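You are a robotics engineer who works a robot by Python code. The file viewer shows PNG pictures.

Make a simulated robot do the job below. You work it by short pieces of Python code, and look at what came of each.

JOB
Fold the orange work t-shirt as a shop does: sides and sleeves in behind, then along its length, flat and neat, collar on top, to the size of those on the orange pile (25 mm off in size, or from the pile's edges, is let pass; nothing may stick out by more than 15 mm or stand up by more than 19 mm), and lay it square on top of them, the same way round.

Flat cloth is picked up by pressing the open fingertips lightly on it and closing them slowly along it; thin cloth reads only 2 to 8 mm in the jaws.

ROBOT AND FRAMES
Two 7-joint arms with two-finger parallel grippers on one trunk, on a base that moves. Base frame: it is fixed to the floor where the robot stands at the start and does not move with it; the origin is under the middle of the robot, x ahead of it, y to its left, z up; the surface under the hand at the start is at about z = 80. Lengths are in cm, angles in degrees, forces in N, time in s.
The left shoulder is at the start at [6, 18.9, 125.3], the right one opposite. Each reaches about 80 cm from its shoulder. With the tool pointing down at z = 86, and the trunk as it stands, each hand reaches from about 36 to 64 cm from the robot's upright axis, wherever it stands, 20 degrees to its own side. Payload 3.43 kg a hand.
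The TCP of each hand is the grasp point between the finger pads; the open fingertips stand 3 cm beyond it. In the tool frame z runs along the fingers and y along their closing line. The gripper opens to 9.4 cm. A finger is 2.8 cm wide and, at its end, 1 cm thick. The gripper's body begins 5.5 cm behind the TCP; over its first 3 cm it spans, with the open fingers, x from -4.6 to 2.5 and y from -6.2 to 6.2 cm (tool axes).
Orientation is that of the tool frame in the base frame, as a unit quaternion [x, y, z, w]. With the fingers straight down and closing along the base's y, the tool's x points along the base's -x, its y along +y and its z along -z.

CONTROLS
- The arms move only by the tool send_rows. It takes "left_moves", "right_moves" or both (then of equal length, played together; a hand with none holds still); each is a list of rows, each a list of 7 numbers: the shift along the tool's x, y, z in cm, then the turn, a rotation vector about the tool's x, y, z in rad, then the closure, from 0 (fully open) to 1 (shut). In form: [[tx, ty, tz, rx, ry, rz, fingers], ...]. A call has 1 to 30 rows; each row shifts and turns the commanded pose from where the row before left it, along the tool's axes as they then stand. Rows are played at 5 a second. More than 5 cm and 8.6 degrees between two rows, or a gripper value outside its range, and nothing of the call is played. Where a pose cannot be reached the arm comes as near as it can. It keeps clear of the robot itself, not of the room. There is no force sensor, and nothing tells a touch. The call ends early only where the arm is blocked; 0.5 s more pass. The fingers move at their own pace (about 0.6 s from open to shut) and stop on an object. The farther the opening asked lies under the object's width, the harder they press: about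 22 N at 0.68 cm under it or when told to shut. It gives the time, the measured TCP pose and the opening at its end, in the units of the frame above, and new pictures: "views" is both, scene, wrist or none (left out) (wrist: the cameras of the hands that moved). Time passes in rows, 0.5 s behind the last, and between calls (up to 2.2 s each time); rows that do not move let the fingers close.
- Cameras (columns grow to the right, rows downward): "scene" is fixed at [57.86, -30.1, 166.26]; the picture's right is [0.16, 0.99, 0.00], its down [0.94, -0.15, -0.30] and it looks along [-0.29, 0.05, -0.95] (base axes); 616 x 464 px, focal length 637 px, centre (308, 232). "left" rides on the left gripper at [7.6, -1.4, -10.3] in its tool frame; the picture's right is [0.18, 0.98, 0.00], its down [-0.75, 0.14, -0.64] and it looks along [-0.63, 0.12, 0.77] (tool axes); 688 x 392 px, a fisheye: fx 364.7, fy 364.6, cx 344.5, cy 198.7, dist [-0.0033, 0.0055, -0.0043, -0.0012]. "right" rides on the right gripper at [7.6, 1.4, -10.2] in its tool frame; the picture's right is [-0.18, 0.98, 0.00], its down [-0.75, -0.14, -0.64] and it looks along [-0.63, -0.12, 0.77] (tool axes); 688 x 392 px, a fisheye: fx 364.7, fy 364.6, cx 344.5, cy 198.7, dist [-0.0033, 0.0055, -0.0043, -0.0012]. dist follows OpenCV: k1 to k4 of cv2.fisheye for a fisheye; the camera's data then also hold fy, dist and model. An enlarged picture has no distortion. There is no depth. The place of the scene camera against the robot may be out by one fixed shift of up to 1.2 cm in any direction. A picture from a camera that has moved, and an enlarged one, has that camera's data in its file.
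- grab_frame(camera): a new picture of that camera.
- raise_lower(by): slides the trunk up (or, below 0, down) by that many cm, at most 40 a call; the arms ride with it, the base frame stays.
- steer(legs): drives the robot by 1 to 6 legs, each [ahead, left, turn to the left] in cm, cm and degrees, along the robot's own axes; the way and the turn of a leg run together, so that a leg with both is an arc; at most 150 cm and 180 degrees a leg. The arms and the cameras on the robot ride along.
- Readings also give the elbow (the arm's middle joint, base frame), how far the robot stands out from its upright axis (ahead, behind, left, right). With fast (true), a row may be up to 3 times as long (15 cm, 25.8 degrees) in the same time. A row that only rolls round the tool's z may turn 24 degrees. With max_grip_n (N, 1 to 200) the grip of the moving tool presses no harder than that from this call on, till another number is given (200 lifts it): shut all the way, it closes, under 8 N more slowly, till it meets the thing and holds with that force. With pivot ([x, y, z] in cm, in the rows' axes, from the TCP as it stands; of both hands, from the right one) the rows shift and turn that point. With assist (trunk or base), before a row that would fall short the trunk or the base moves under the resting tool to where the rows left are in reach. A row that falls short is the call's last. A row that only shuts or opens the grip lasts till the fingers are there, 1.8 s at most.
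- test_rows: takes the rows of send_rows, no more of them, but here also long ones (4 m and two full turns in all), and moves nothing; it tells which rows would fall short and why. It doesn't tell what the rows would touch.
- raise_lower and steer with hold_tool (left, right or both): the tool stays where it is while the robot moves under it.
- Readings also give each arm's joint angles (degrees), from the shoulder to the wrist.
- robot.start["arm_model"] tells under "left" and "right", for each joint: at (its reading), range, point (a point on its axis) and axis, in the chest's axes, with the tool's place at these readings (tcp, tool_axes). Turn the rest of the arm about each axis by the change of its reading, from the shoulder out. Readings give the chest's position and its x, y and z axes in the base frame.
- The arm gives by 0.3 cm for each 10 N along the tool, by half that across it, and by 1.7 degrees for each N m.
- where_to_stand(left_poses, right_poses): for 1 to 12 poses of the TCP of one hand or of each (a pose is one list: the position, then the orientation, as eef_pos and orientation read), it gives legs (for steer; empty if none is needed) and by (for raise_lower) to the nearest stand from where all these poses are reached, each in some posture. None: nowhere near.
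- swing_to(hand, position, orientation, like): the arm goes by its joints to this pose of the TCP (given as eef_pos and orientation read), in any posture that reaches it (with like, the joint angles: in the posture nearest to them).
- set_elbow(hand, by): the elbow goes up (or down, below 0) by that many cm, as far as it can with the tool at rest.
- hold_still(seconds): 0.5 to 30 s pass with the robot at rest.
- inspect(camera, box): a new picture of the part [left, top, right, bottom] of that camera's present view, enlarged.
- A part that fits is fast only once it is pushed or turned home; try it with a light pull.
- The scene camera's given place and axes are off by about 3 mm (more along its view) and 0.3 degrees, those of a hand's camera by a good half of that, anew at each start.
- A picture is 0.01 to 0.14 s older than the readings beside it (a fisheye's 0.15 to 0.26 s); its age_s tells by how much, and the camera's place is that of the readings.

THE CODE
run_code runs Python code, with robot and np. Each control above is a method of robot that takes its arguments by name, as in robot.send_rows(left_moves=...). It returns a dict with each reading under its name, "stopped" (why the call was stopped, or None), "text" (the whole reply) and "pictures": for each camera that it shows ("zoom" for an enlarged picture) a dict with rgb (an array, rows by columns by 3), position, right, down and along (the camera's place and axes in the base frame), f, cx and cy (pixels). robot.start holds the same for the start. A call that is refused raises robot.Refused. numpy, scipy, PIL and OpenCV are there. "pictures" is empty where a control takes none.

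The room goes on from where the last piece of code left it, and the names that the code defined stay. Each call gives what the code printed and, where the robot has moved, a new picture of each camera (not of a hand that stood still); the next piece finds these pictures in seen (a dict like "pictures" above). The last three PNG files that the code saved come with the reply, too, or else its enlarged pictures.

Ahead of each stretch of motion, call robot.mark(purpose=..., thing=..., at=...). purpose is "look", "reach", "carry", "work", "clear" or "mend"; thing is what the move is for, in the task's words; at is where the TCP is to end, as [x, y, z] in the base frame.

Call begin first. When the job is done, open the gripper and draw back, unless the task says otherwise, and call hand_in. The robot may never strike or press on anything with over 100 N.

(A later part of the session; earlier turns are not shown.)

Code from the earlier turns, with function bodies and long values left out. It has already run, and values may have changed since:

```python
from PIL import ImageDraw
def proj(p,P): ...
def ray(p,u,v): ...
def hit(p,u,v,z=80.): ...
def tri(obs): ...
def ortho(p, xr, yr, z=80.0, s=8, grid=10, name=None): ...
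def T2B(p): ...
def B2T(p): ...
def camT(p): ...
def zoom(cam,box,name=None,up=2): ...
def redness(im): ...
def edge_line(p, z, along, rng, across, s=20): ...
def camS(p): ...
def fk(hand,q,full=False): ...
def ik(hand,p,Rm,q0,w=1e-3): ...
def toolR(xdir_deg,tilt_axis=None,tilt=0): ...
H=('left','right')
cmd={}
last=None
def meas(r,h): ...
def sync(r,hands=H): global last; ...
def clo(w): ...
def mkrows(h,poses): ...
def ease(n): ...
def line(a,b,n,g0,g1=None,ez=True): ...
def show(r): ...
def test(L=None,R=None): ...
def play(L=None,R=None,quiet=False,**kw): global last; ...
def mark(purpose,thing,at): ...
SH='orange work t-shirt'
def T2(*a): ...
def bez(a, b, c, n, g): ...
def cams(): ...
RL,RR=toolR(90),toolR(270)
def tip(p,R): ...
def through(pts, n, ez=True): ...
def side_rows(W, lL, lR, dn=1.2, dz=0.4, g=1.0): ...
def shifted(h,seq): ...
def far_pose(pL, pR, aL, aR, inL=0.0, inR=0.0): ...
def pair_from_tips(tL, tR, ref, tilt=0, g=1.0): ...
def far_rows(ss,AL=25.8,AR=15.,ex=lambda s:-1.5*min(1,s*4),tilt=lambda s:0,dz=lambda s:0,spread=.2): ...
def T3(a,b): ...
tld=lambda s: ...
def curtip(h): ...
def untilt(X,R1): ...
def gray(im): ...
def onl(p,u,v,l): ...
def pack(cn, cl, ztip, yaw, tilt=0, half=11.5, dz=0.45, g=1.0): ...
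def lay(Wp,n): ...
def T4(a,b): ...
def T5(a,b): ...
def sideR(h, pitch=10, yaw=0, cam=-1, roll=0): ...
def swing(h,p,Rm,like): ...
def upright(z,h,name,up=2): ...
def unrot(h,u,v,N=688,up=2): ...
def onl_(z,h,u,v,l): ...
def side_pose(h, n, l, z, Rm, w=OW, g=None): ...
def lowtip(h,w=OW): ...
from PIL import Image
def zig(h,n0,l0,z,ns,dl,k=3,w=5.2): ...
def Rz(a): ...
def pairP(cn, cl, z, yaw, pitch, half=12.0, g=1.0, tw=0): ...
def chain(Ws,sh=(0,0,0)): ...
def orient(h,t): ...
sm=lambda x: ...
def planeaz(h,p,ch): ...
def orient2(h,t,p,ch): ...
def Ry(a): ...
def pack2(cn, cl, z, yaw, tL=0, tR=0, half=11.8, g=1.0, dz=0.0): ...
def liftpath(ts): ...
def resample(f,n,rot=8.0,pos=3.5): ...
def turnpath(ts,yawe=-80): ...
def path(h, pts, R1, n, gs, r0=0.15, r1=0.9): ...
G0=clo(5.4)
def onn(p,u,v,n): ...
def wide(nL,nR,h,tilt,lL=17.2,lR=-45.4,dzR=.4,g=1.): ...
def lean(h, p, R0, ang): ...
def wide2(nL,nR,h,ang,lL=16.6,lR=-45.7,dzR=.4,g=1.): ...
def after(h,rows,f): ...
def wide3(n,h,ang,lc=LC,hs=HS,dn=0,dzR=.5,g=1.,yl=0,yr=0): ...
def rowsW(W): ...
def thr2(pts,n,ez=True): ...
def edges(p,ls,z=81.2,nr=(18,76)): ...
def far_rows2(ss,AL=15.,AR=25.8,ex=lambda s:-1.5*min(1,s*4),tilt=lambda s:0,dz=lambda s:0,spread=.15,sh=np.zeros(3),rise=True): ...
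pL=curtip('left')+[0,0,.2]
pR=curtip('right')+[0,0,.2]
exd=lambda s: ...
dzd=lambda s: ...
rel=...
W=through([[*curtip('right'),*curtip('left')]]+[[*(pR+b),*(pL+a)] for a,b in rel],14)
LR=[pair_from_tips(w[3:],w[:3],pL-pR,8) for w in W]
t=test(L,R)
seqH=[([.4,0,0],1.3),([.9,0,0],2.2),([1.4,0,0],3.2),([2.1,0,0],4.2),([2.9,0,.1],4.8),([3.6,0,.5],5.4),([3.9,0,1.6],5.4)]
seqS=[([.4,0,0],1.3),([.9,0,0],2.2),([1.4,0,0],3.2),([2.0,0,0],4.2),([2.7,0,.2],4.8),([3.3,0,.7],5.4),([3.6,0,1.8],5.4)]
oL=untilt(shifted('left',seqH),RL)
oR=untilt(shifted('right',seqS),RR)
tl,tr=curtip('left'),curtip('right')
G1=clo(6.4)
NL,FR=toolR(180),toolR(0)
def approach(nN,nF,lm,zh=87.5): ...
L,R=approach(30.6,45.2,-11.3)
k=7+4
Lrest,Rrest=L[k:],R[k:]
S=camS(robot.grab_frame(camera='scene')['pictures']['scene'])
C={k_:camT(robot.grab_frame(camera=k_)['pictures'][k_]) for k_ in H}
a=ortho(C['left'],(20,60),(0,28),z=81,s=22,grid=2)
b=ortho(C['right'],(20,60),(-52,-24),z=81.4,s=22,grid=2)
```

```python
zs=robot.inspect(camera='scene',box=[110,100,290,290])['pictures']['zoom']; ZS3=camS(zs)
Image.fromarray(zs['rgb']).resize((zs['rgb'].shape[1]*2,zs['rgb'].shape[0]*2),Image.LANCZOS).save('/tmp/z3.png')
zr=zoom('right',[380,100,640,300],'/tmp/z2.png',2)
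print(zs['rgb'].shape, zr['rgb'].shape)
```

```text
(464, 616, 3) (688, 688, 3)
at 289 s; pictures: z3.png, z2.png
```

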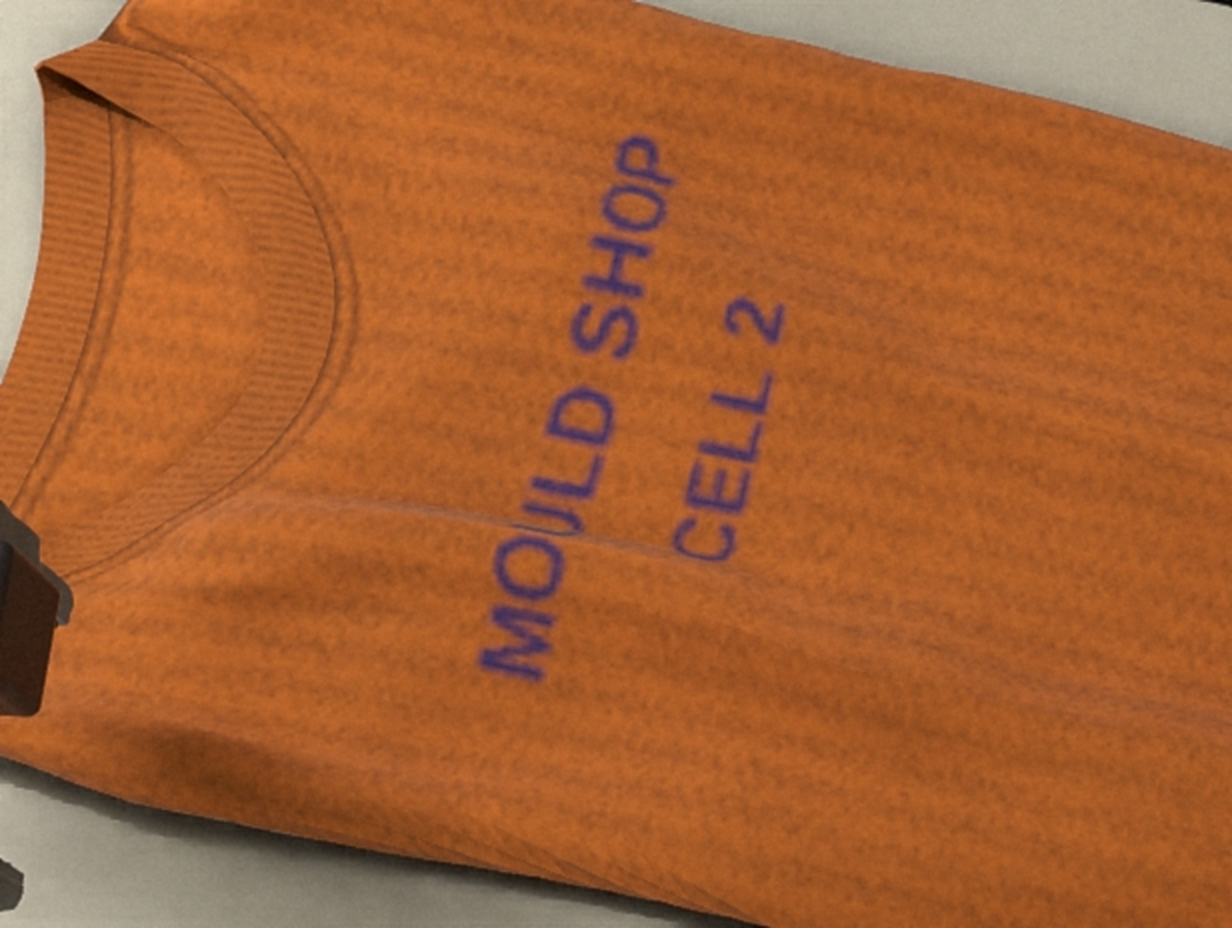

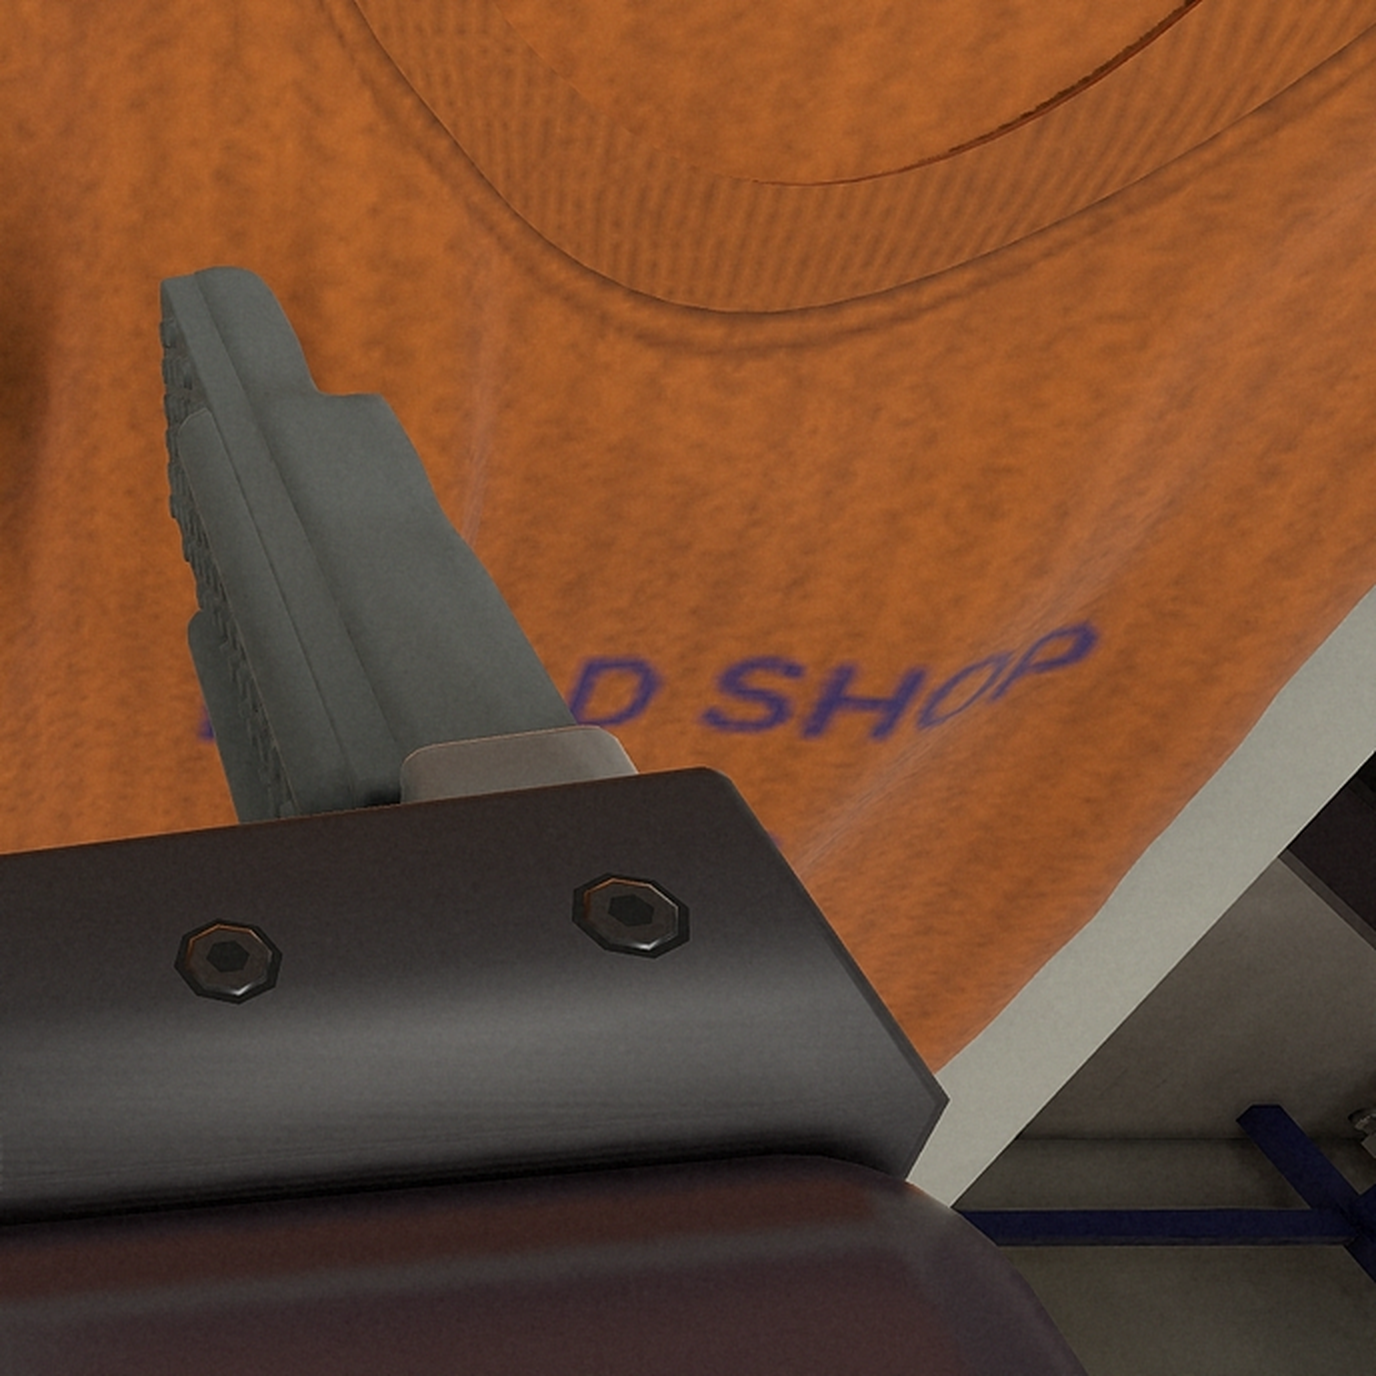

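```python
mark('reach',SH,[44.9,-10.9,84])
r=play(Lrest,Rrest)
C={k_:camT(robot.grab_frame(camera=k_)['pictures'][k_]) for k_ in H}; S7=camS(robot.grab_frame(camera='scene')['pictures']['scene'])
a=ortho(C['left'],(20,56),(-50,24),z=81.2,s=16,grid=5); b=ortho(C['right'],(20,56),(-50,24),z=81.7,s=16,grid=5)
Image.fromarray(np.vstack([a,b])).save('/tmp/o2.png')
ortho(S7,(18,62),(-58,26),z=81.2,s=15,grid=5,name='/tmp/o.png');
```

```text
left pos [ 30.87 -10.    91.48] err [0.27 1.3  0.98] rot err [ 0.  -0.1  0.5] open 6.42 q [-33.7, 20.8, 61.7, 97.6, 33.2, -0.3, 1.4]
right pos [ 45.61 -12.15  91.77] err [ 0.41 -0.85  0.87] rot err [-0.3  0.4 -0.1] open 6.42 q [-31.3, 49.1, 29.2, 78.6, -0.3, 23.5, -148.8]
stopped stopped in row 17 (left hand): the arm was blocked (arm near the other arm); the commanded pose is now the measured one clock 293.5 chest [  3.8 -14.7 125.6]
clock: 293.5
left_eef_pos: [24.66, -21.1, 91.48]
left_orientation: [0.192, 0.981, 0.0, 0.001]
left_opening: 6.42
left_joint angles: [-33.7, 20.8, 61.7, 97.6, 33.2, -0.3, 1.4]
left_elbow: [22.59, -18.19, 139.11]
right_eef_pos: [37.44, -28.74, 91.77]
right_orientation: [0.98, -0.197, -0.004, 0.002]
right_opening: 6.42
right_joint angles: [-31.3, 49.1, 29.2, 78.6, -0.3, 23.5, -148.8]
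right_elbow: [23.8, -30.61, 135.91]
left joints allow a turn about the tool's z of: [120.0, -300.0]
right joints allow a turn about the tool's z of: [320.0, -20.0]
trunk travel left (down, up): [-82.8, 16.2]
robot x, y, heading: [-2.01, -15.09, -22.9]
stands out: [52.0, 26.0, 28.0, 28.0]
chest position: [-2.12, -14.99, 125.65]
chest axes: [[0.9202, -0.3915, -0.0015], [0.3915, 0.9202, -0.0003], [0.0015, -0.0003, 1.0]]
stopped in row 17 (left hand): the arm was blocked (arm near the other arm); the commanded pose is now the measured one
at 294 s; pictures: scene, right, left, o2.png, o.png
```

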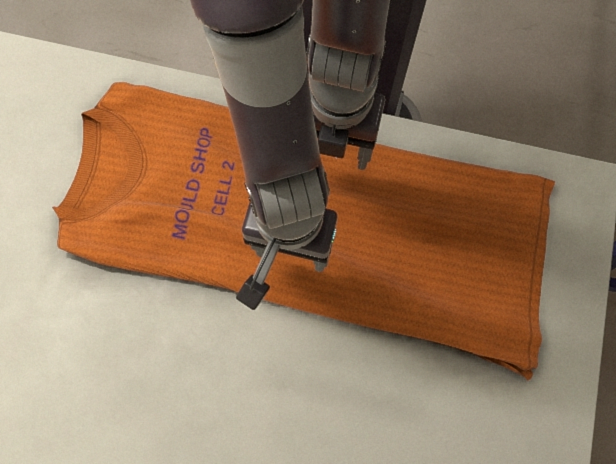

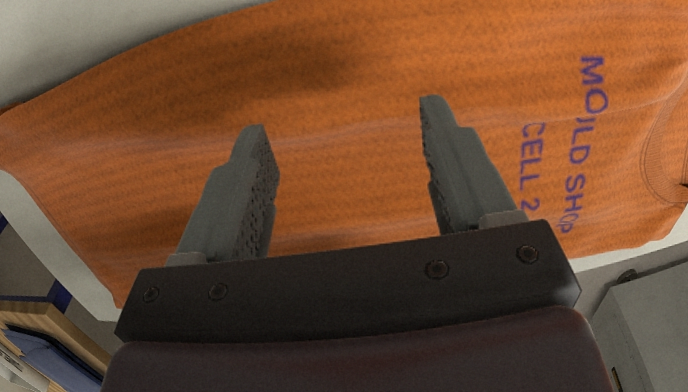

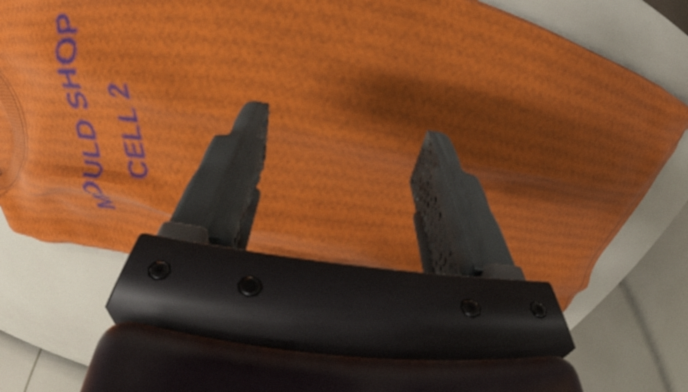

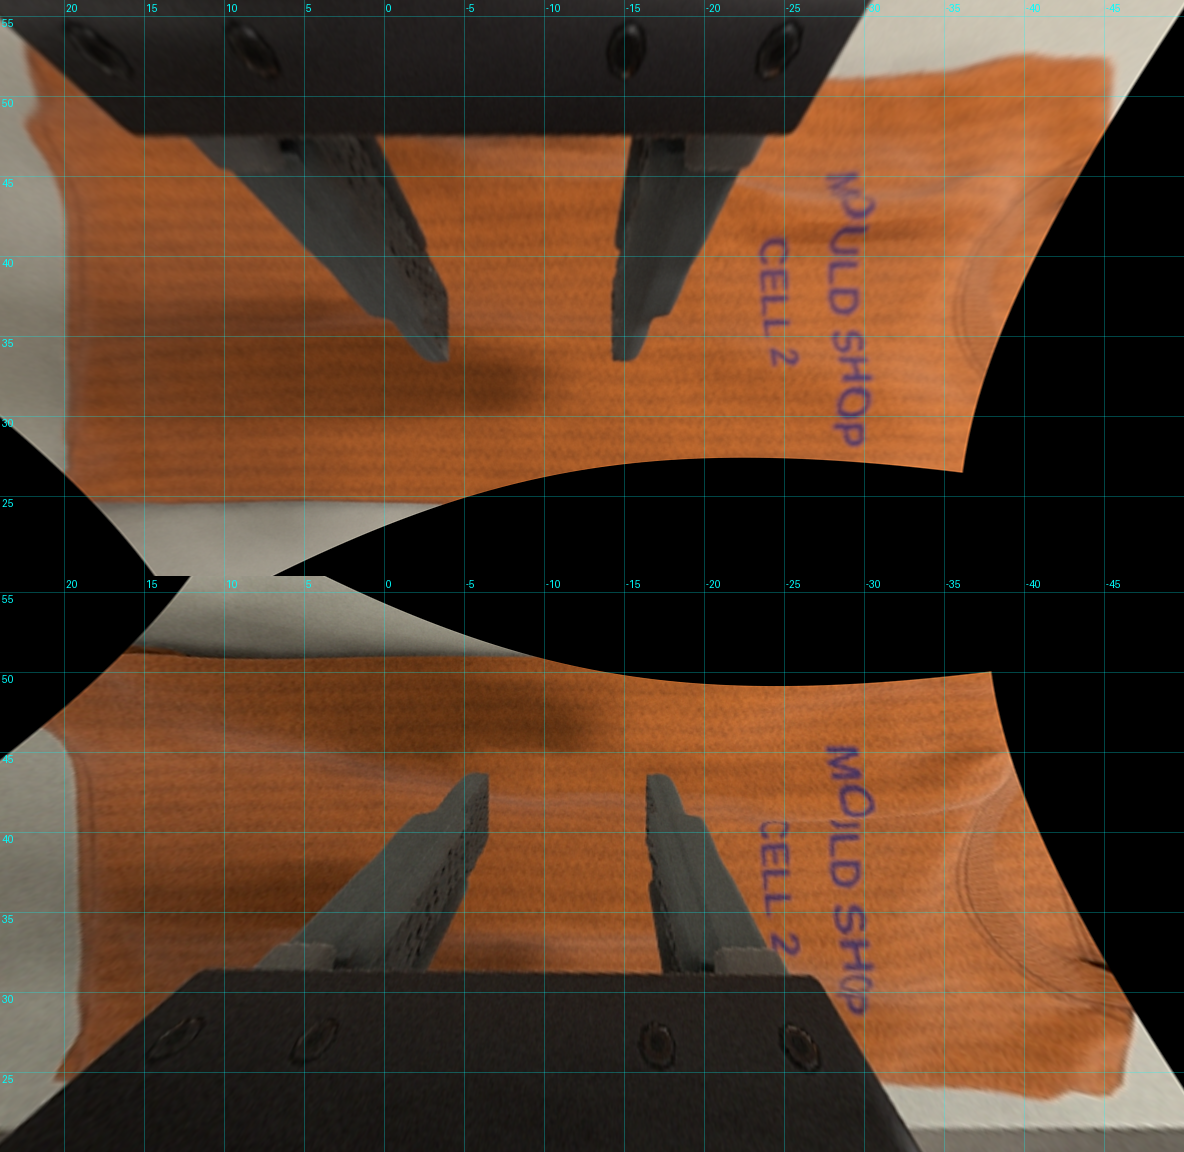

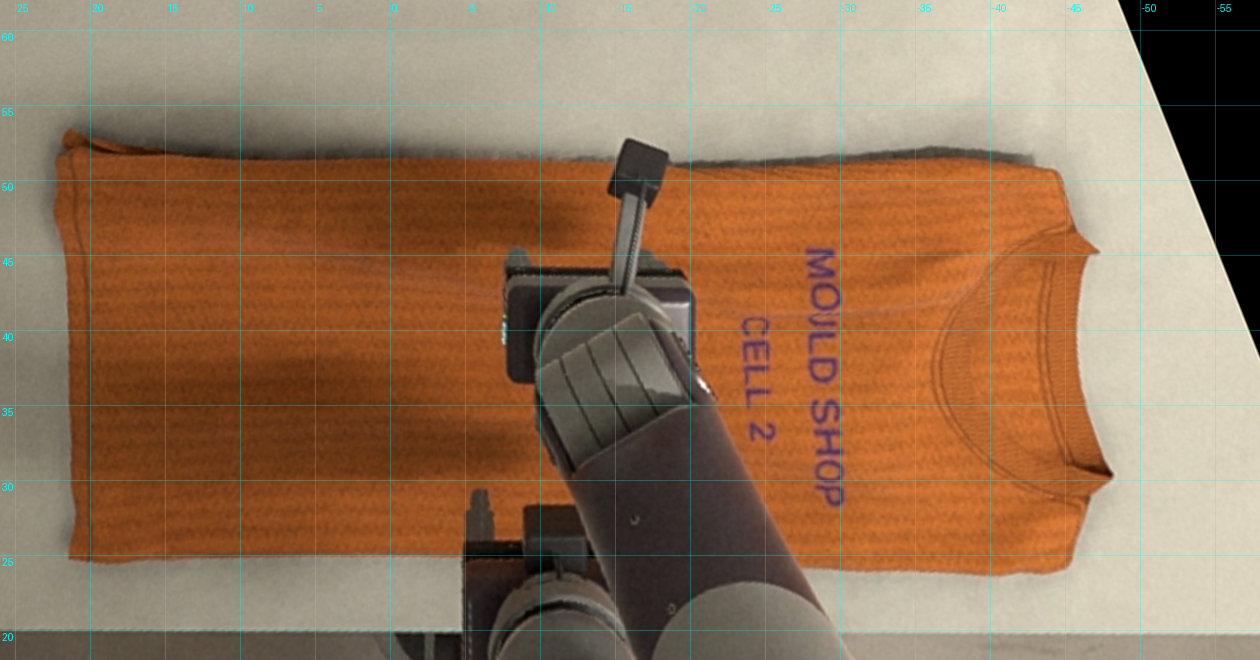

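```python
sync(last); chest=B2T(last['chest position'])
def emu(poses,bn,bl,th,dz=0):
    M=Rz(-th); out=[]
    for p,Rm,g in poses:
        q=M@(np.array(p)-np.array([bn,bl,0]))+np.array([chest[0],chest[1],-dz]); out.append((q,M@Rm,g))
    return out
for th in (30,40):
  bn,bl=37.7-43*np.cos(np.radians(th)),-11-43*np.sin(np.radians(th))
  for half in (7.2,6.0,5.4):
    L=[];R=[]
    for (cn,cl,z,yaw,dz) in ((37.7,-11,88,90,0),(37.7,-11,80.5,90,0),(37.7,-11,108,90,16),(37.7,-11,120,90,16),(37.7,-11,123,60,16),(37.7,-11,123,th,16)):
        a,b=pack(cn,cl,z,yaw,half=half); L+=emu([a],bn,bl,th,dz); R+=emu([b],bn,bl,th,dz)
    print(th,round(bn,1),round(bl,1),half,test(L,R)[:420])
```

```text
30 0.5 -32.5 7.2 every row is in reach
30 0.5 -32.5 6.0 every row is in reach
30 0.5 -32.5 5.4 every row is in reach
40 4.8 -38.6 7.2 every row is in reach
40 4.8 -38.6 6.0 every row is in reach
40 4.8 -38.6 5.4 every row is in reach
at 294 s; pictures: scene
```

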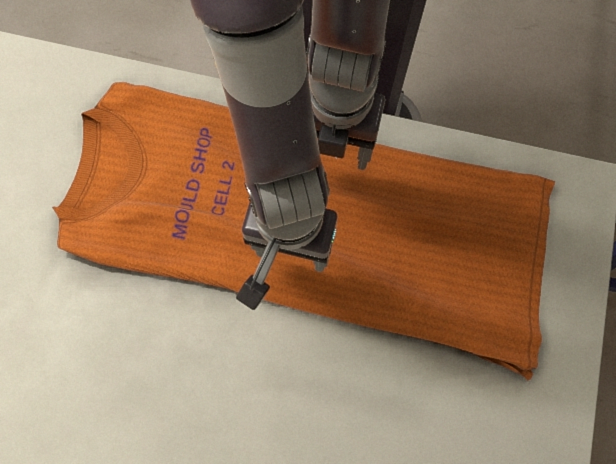

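```python
mark('reach',SH,[44.9,-10.9,84])
r=robot.steer(legs=[[-7.5,-22,38]],hold_tool='both'); sync(r); show(r); print(r['robot x, y, heading']); print(r['text'][-300:])
chest=B2T(r['chest position'])
C={k_:camT(robot.grab_frame(camera=k_)['pictures'][k_]) for k_ in H}; S7=camS(robot.grab_frame(camera='scene')['pictures']['scene'])
a=ortho(C['left'],(20,56),(-50,24),z=81.2,s=16,grid=5); b=ortho(C['right'],(20,56),(-50,24),z=81.7,s=16,grid=5)
Image.fromarray(np.vstack([a,b])).save('/tmp/o2.png')
```

```text
left pos [30.64 -9.57 91.38] err [0. 0. 0.] rot err [0. 0. 0.] open 6.42 q [-23.0, 55.7, 8.6, 110.3, 0.6, 5.2, -14.8]
right pos [ 45.41 -11.72  91.72] err [0. 0. 0.] rot err [0. 0. 0.] open 6.42 q [-17.3, 54.1, 25.8, 72.1, 0.4, 28.6, -125.6]
stopped None clock 299.6 chest [  3.5 -36.9 125.8]
[-11.08, -35.13, 14.8]
, -125.6]
right_elbow: [24.01, -36.7, 134.6]
trunk travel left (down, up): [-83.1, 15.9]
robot x, y, heading: [-11.08, -35.13, 14.8]
stands out: [56.0, 26.0, 28.0, 27.0]
chest position: [-10.97, -35.4, 125.84]
chest axes: [[0.9666, 0.2563, -0.0023], [-0.2563, 0.9666, -0.0001], [0.0022, 0.0007, 1.0]]
at 300 s; pictures: scene, right, left, o2.png
```

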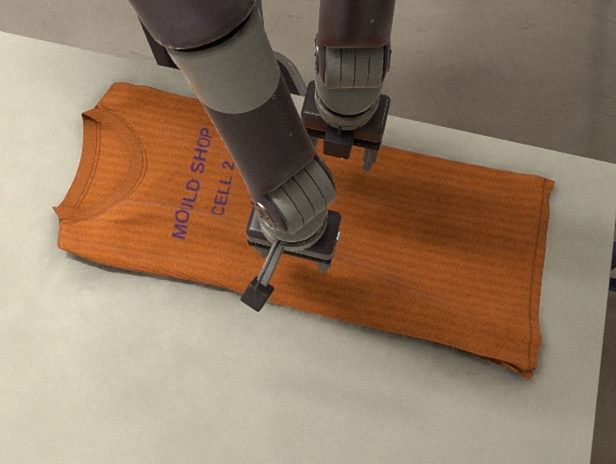

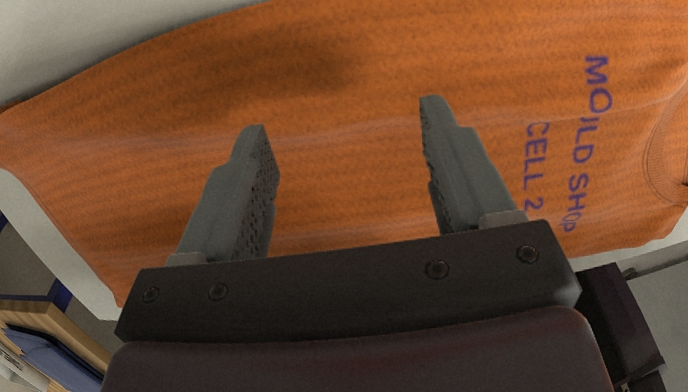

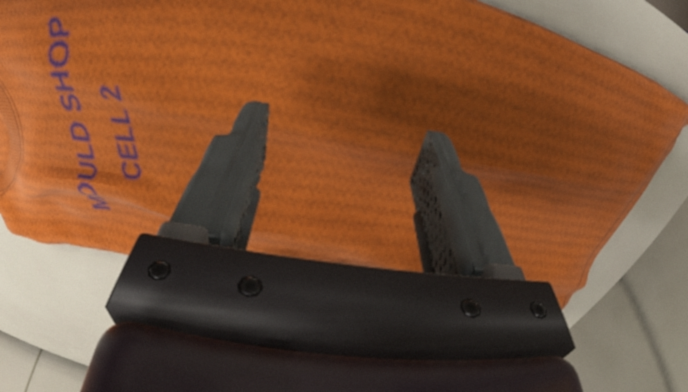

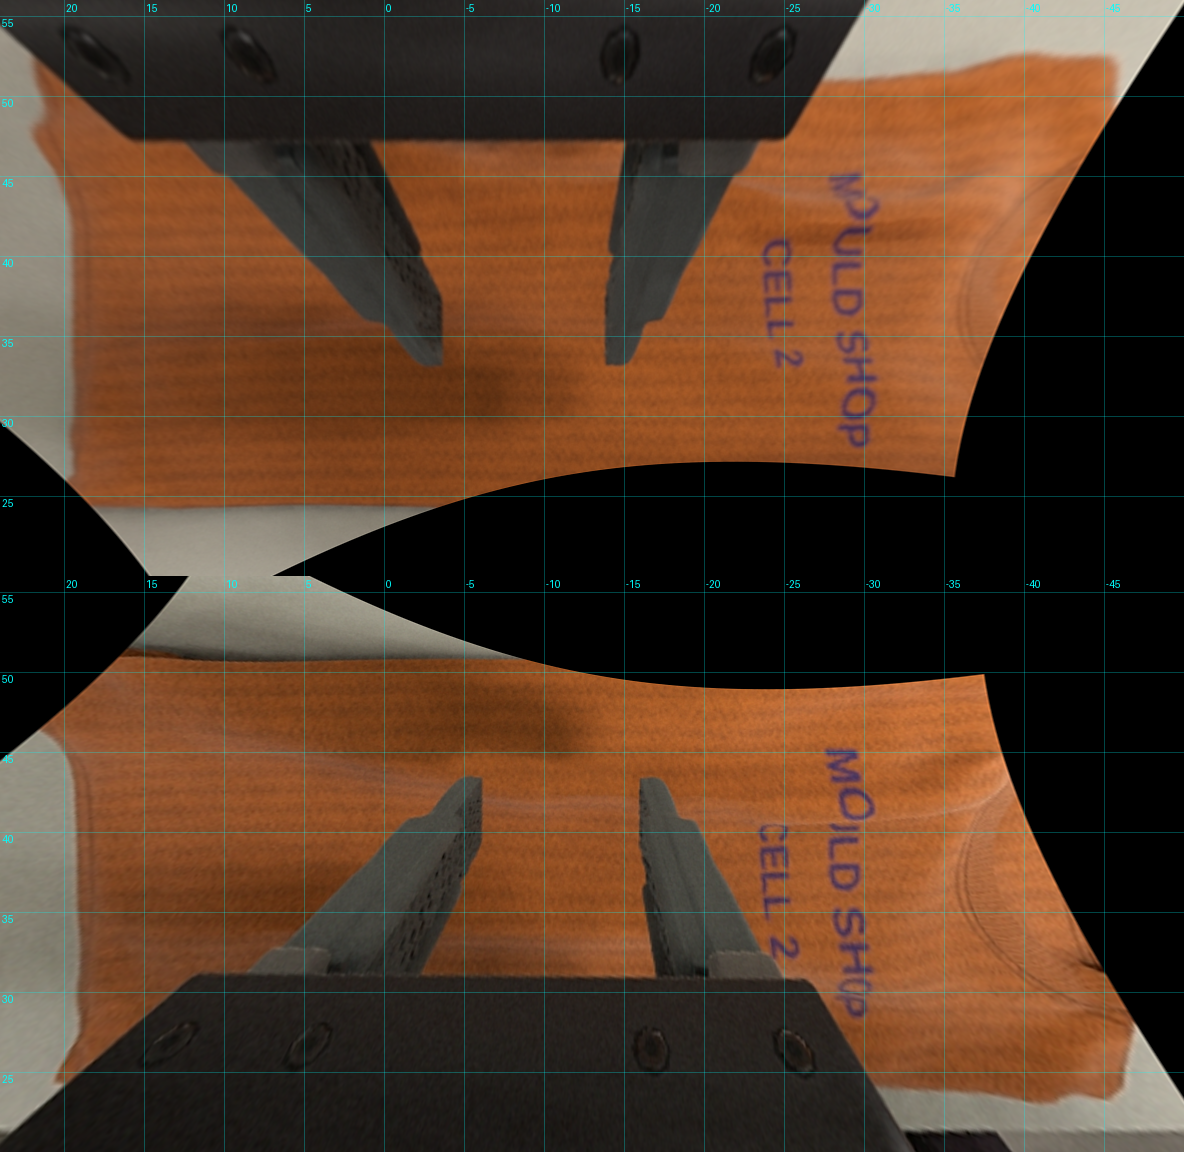

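```python
zs=robot.inspect(camera='scene',box=[280,140,400,290])['pictures']['zoom']; Z=camS(zs)
I=Image.fromarray(zs['rgb']).resize((zs['rgb'].shape[1]*2,zs['rgb'].shape[0]*2),Image.LANCZOS); D=ImageDraw.Draw(I)
for h in H:
    p,Rm=meas(last,h); w=last[h+'_opening']
    for sy in (-1,1):
        pts=[p+Rm@np.array([sx,sy*(w/2+t_),3]) for sx,t_ in ((-1.4,0),(1.4,0),(1.4,1),(-1.4,1),(-1.4,0))]
        uv=proj(Z,np.array(pts))*2+.5; D.line([tuple(x) for x in uv],fill=(0,255,0),width=1)
I.save('/tmp/z3.png'); print('px per cm',2*Z['f']/80)
```

```text
px per cm 49.292500000000004
at 300 s; pictures: z3.png
```

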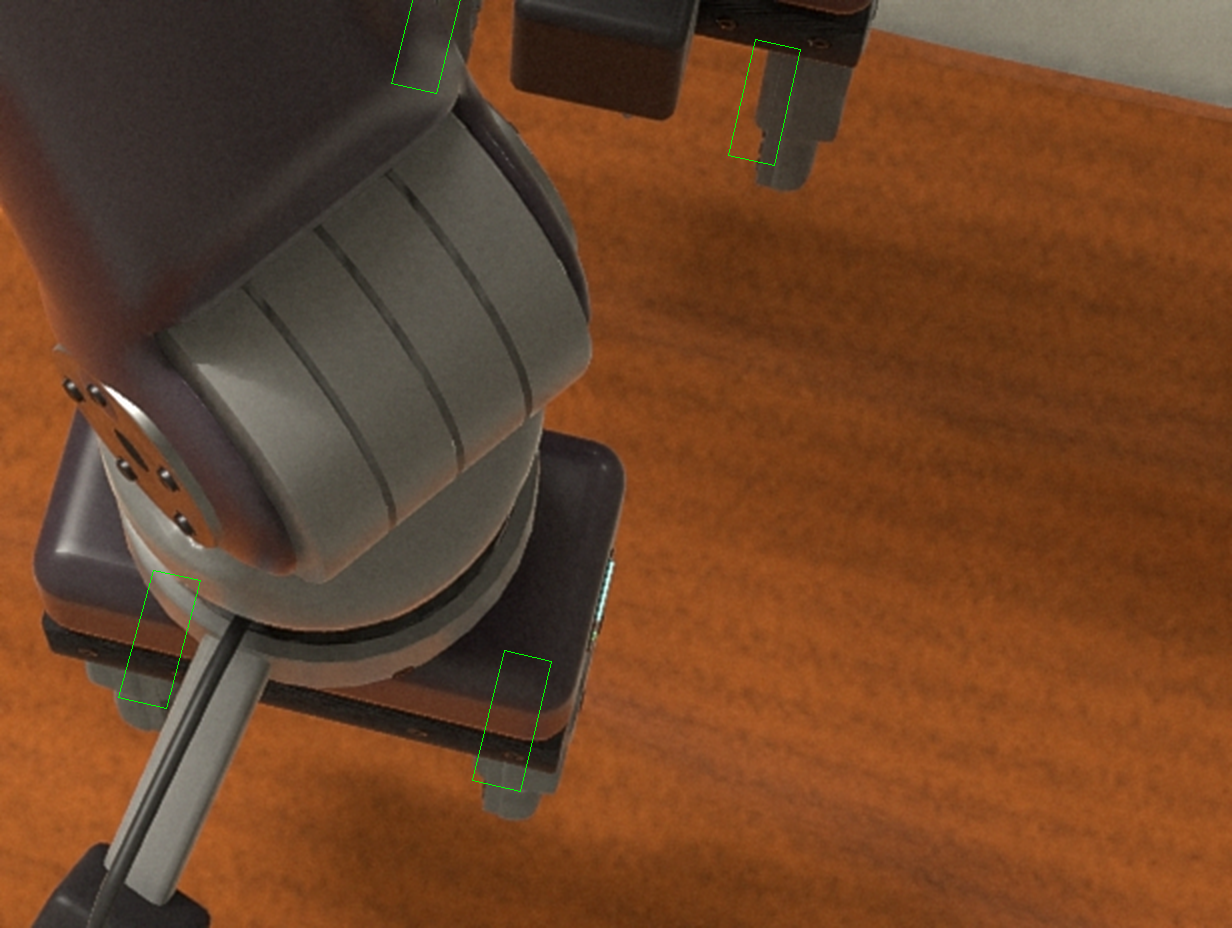

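```python
NLy,FRy=toolR(179.2),toolR(-.8)
L=bez(cmd['left'],([30.65,-11.4,83.5],NLy),[30.65,-11.4,87.5],8,G1)
R=bez(cmd['right'],([44.55,-11.1,83.95],FRy),[44.55,-11.1,88],8,G1)
t=test(L,R);print(t)
if t.startswith('every'):
    r=play(L,R)
    zl=zoom('left',[200,0,500,200],'/tmp/z1.png',1); zr=zoom('right',[200,0,500,200],'/tmp/z2.png',1)
```

```text
every row is in reach
left pos [ 30.63 -11.43  83.67] err [-0.02 -0.03  0.17] rot err [-0.   0.1  0.1] open 6.42 q [-25.8, 68.1, 11.7, 99.6, 3.7, 0.7, -16.1]
right pos [ 44.56 -11.1   84.34] err [0.01 0.   0.39] rot err [ 0.3 -0.2 -0.1] open 6.39 q [-18.8, 66.9, 25.4, 63.1, -0.2, 24.2, -122.7]
stopped None clock 301.6 chest [  3.4 -37.  125.9]
at 302 s; pictures: scene, right, left, z1.png, z2.png
```

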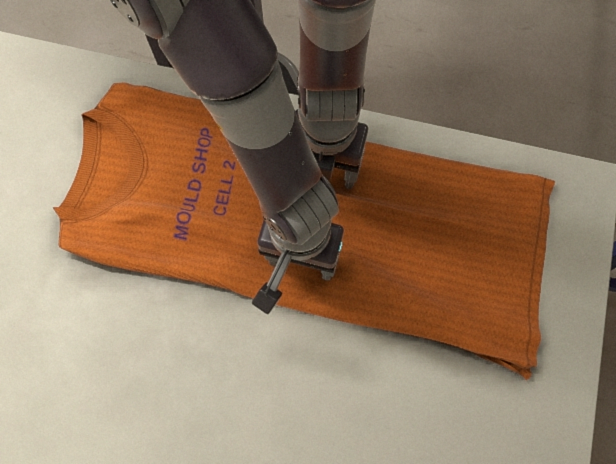

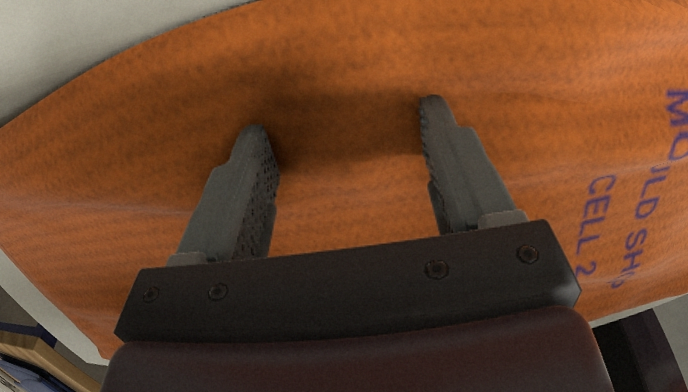

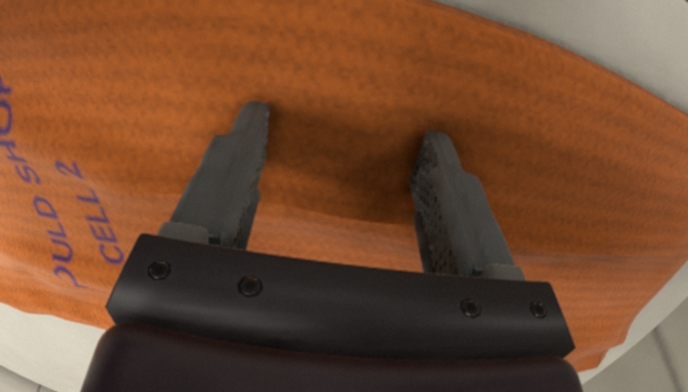

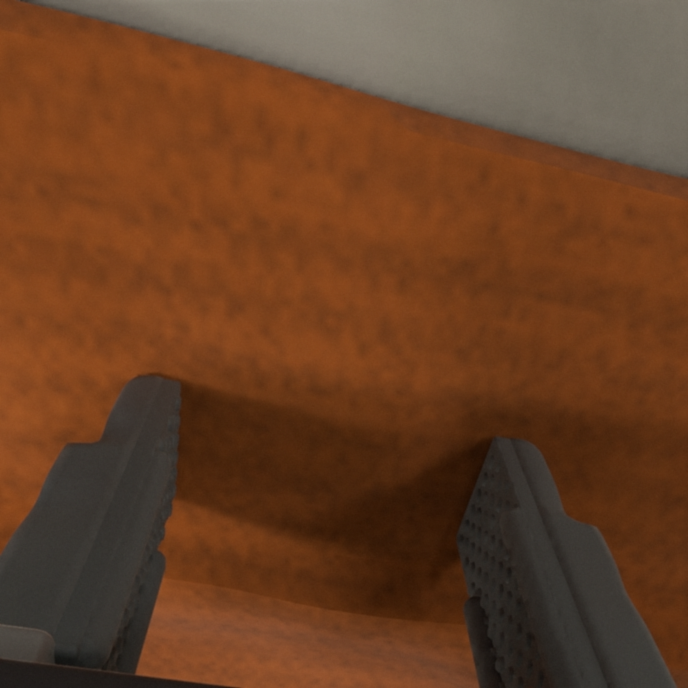

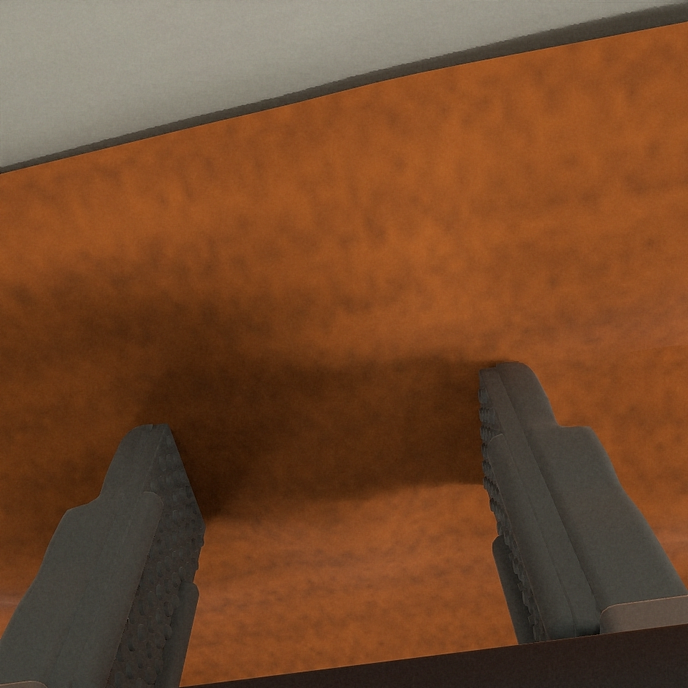

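```python
ws=[6.4,5.9,5.4,4.9,4.4,3.9,3.4,2.9,2.4,1.9,1.4,0,0]
r=play(shifted('left',[([0,0,-.13],w) for w in ws]),shifted('right',[([0,0,.07],w) for w in ws]))
zl=zoom('left',[200,0,500,200],'/tmp/z1.png',1); zr=zoom('right',[200,0,500,200],'/tmp/z2.png',1)
S8=camS(robot.grab_frame(camera='scene')['pictures']['scene']); ortho(S8,(18,62),(-58,26),z=81.2,s=15,grid=5,name='/tmp/o.png');
```

```text
left pos [ 30.69 -11.4   83.67] err [ 0.04 -0.    0.3 ] rot err [ 0.  -0.2 -0.3] open 0.78 q [-25.8, 70.2, 7.5, 102.2, 3.4, -0.2, -16.1]
right pos [ 44.57 -11.02  84.44] err [0.02 0.08 0.42] rot err [-0.  -0.4 -0.3] open 0.87 q [-18.9, 66.9, 25.2, 63.0, -0.7, 24.7, -121.9]
stopped None clock 311.0 chest [  3.4 -37.  125.9]
at 311 s; pictures: scene, right, left, z1.png, z2.png, o.png
```

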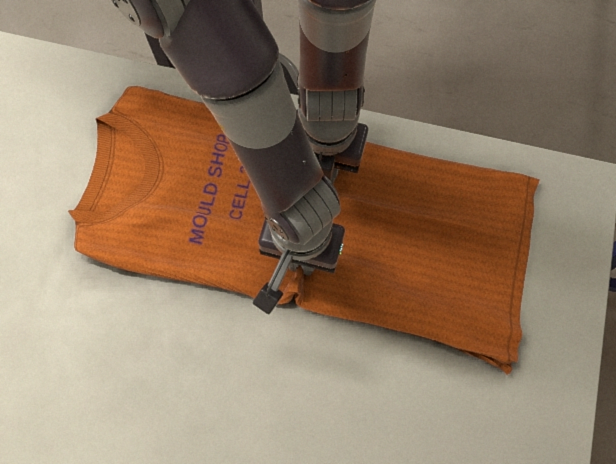

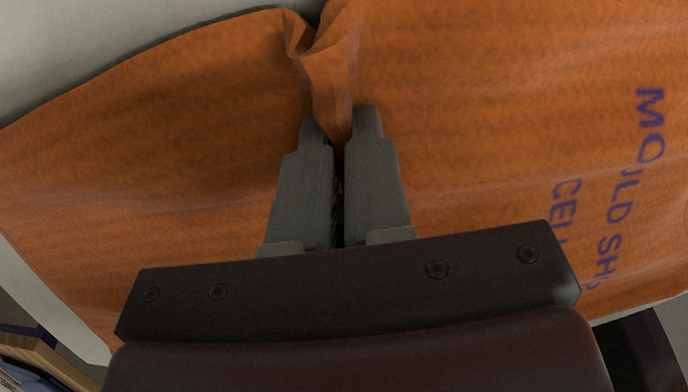

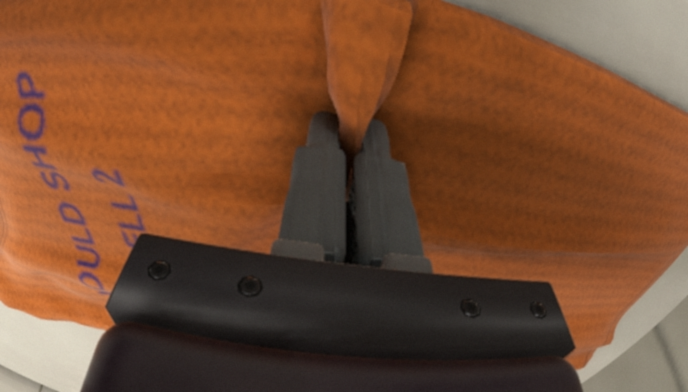

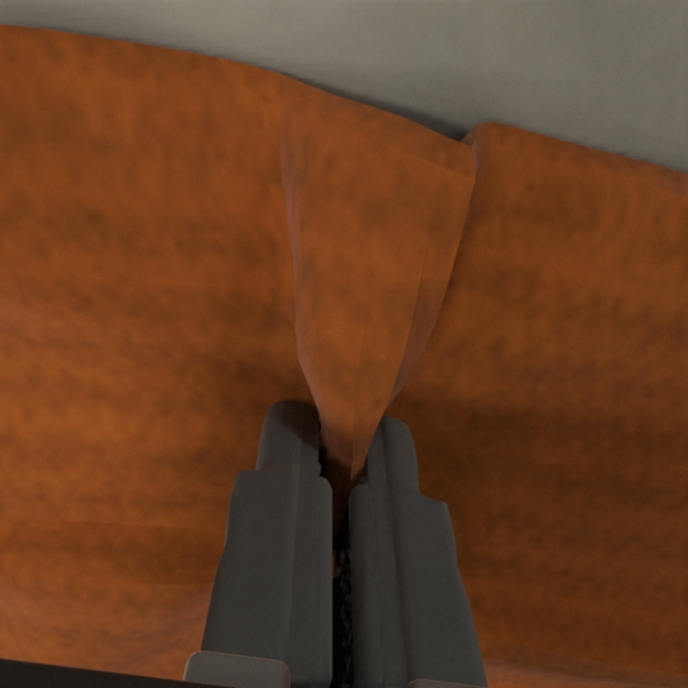

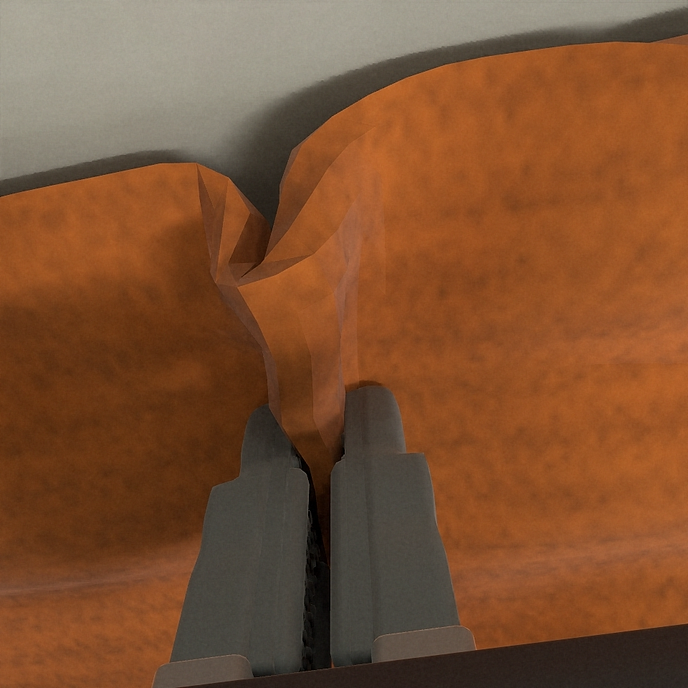

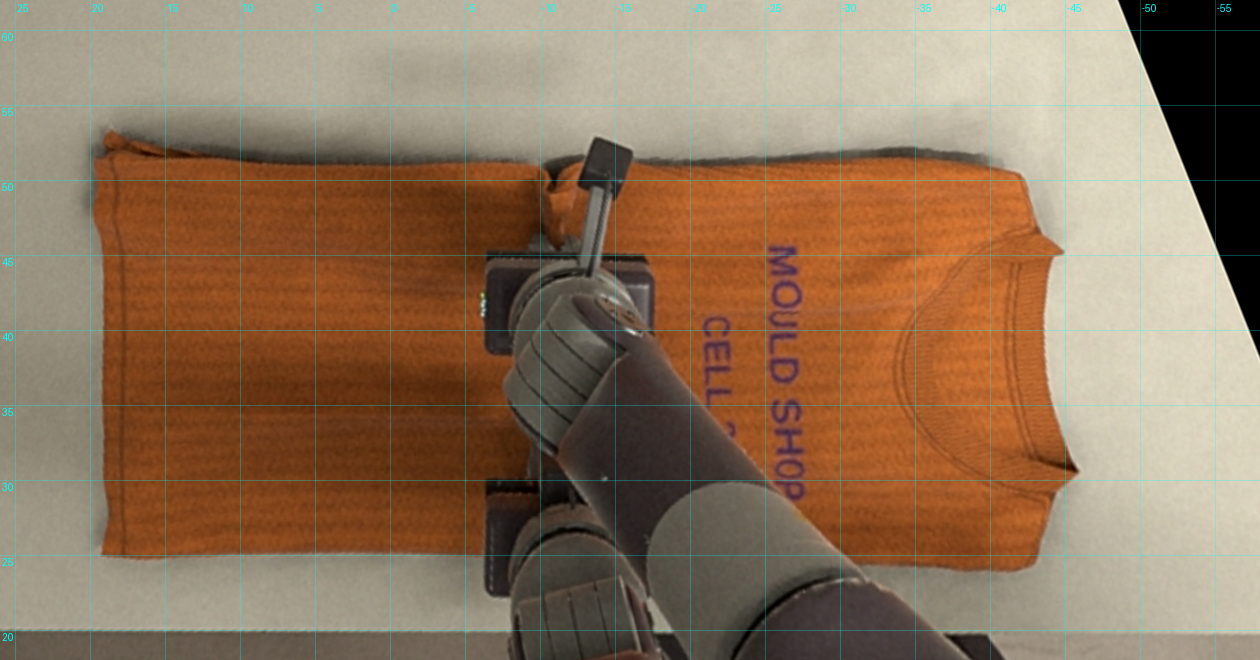

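```python
mark('work',SH+': fold it along its length',[44.55,-11.1,120.5])
r=robot.raise_lower(by=15); sync(r); show(r)
up=21.5
L=line(cmd['left'],(cmd['left'][0]+[-.1,0,up],NLy),17,1.); R=line(cmd['right'],(cmd['right'][0]+[.1,0,up],FRy),17,1.)
t=test(L,R);print(t)
if t.startswith('every') and not r['stopped']:
    r=play(L,R)
    zl=zoom('left',[220,0,480,200],'/tmp/z1.png',1); zr=zoom('right',[220,0,480,200],'/tmp/z2.png',1)
    zs=robot.inspect(camera='scene',box=[130,0,470,300])['pictures']['zoom']; Image.fromarray(zs['rgb']).resize((1232,928),Image.LANCZOS).save('/tmp/z3.png')
```

```text
left pos [ 30.64 -11.37  98.35] err [0. 0. 0.] rot err [0. 0. 0.] open 0.75 q [-25.9, 72.8, 2.1, 105.8, 2.4, -1.0, -15.0]
right pos [ 44.59 -11.15  99.01] err [0. 0. 0.] rot err [0. 0. 0.] open 0.84 q [-18.8, 66.8, 25.2, 63.5, -0.6, 24.5, -122.2]
stopped None clock 313.4 chest [  3.6 -36.9 140.6]
every row is in reach
left pos [ 30.52 -11.44 119.84] err [-0.02 -0.07 -0.01] rot err [0.1 0.2 0.3] open 0.75 q [-26.0, 37.4, -3.1, 124.4, -0.2, 21.5, -11.7]
right pos [ 44.65 -11.12 120.6 ] err [-0.04  0.03  0.09] rot err [-0.2  0.1  0.1] open 0.84 q [-18.7, 35.2, 22.0, 81.7, -0.1, 41.3, -123.2]
stopped None clock 318.0 chest [  3.5 -36.9 140.6]
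at 319 s; pictures: scene, right, left, z1.png, z2.png, z3.png
```

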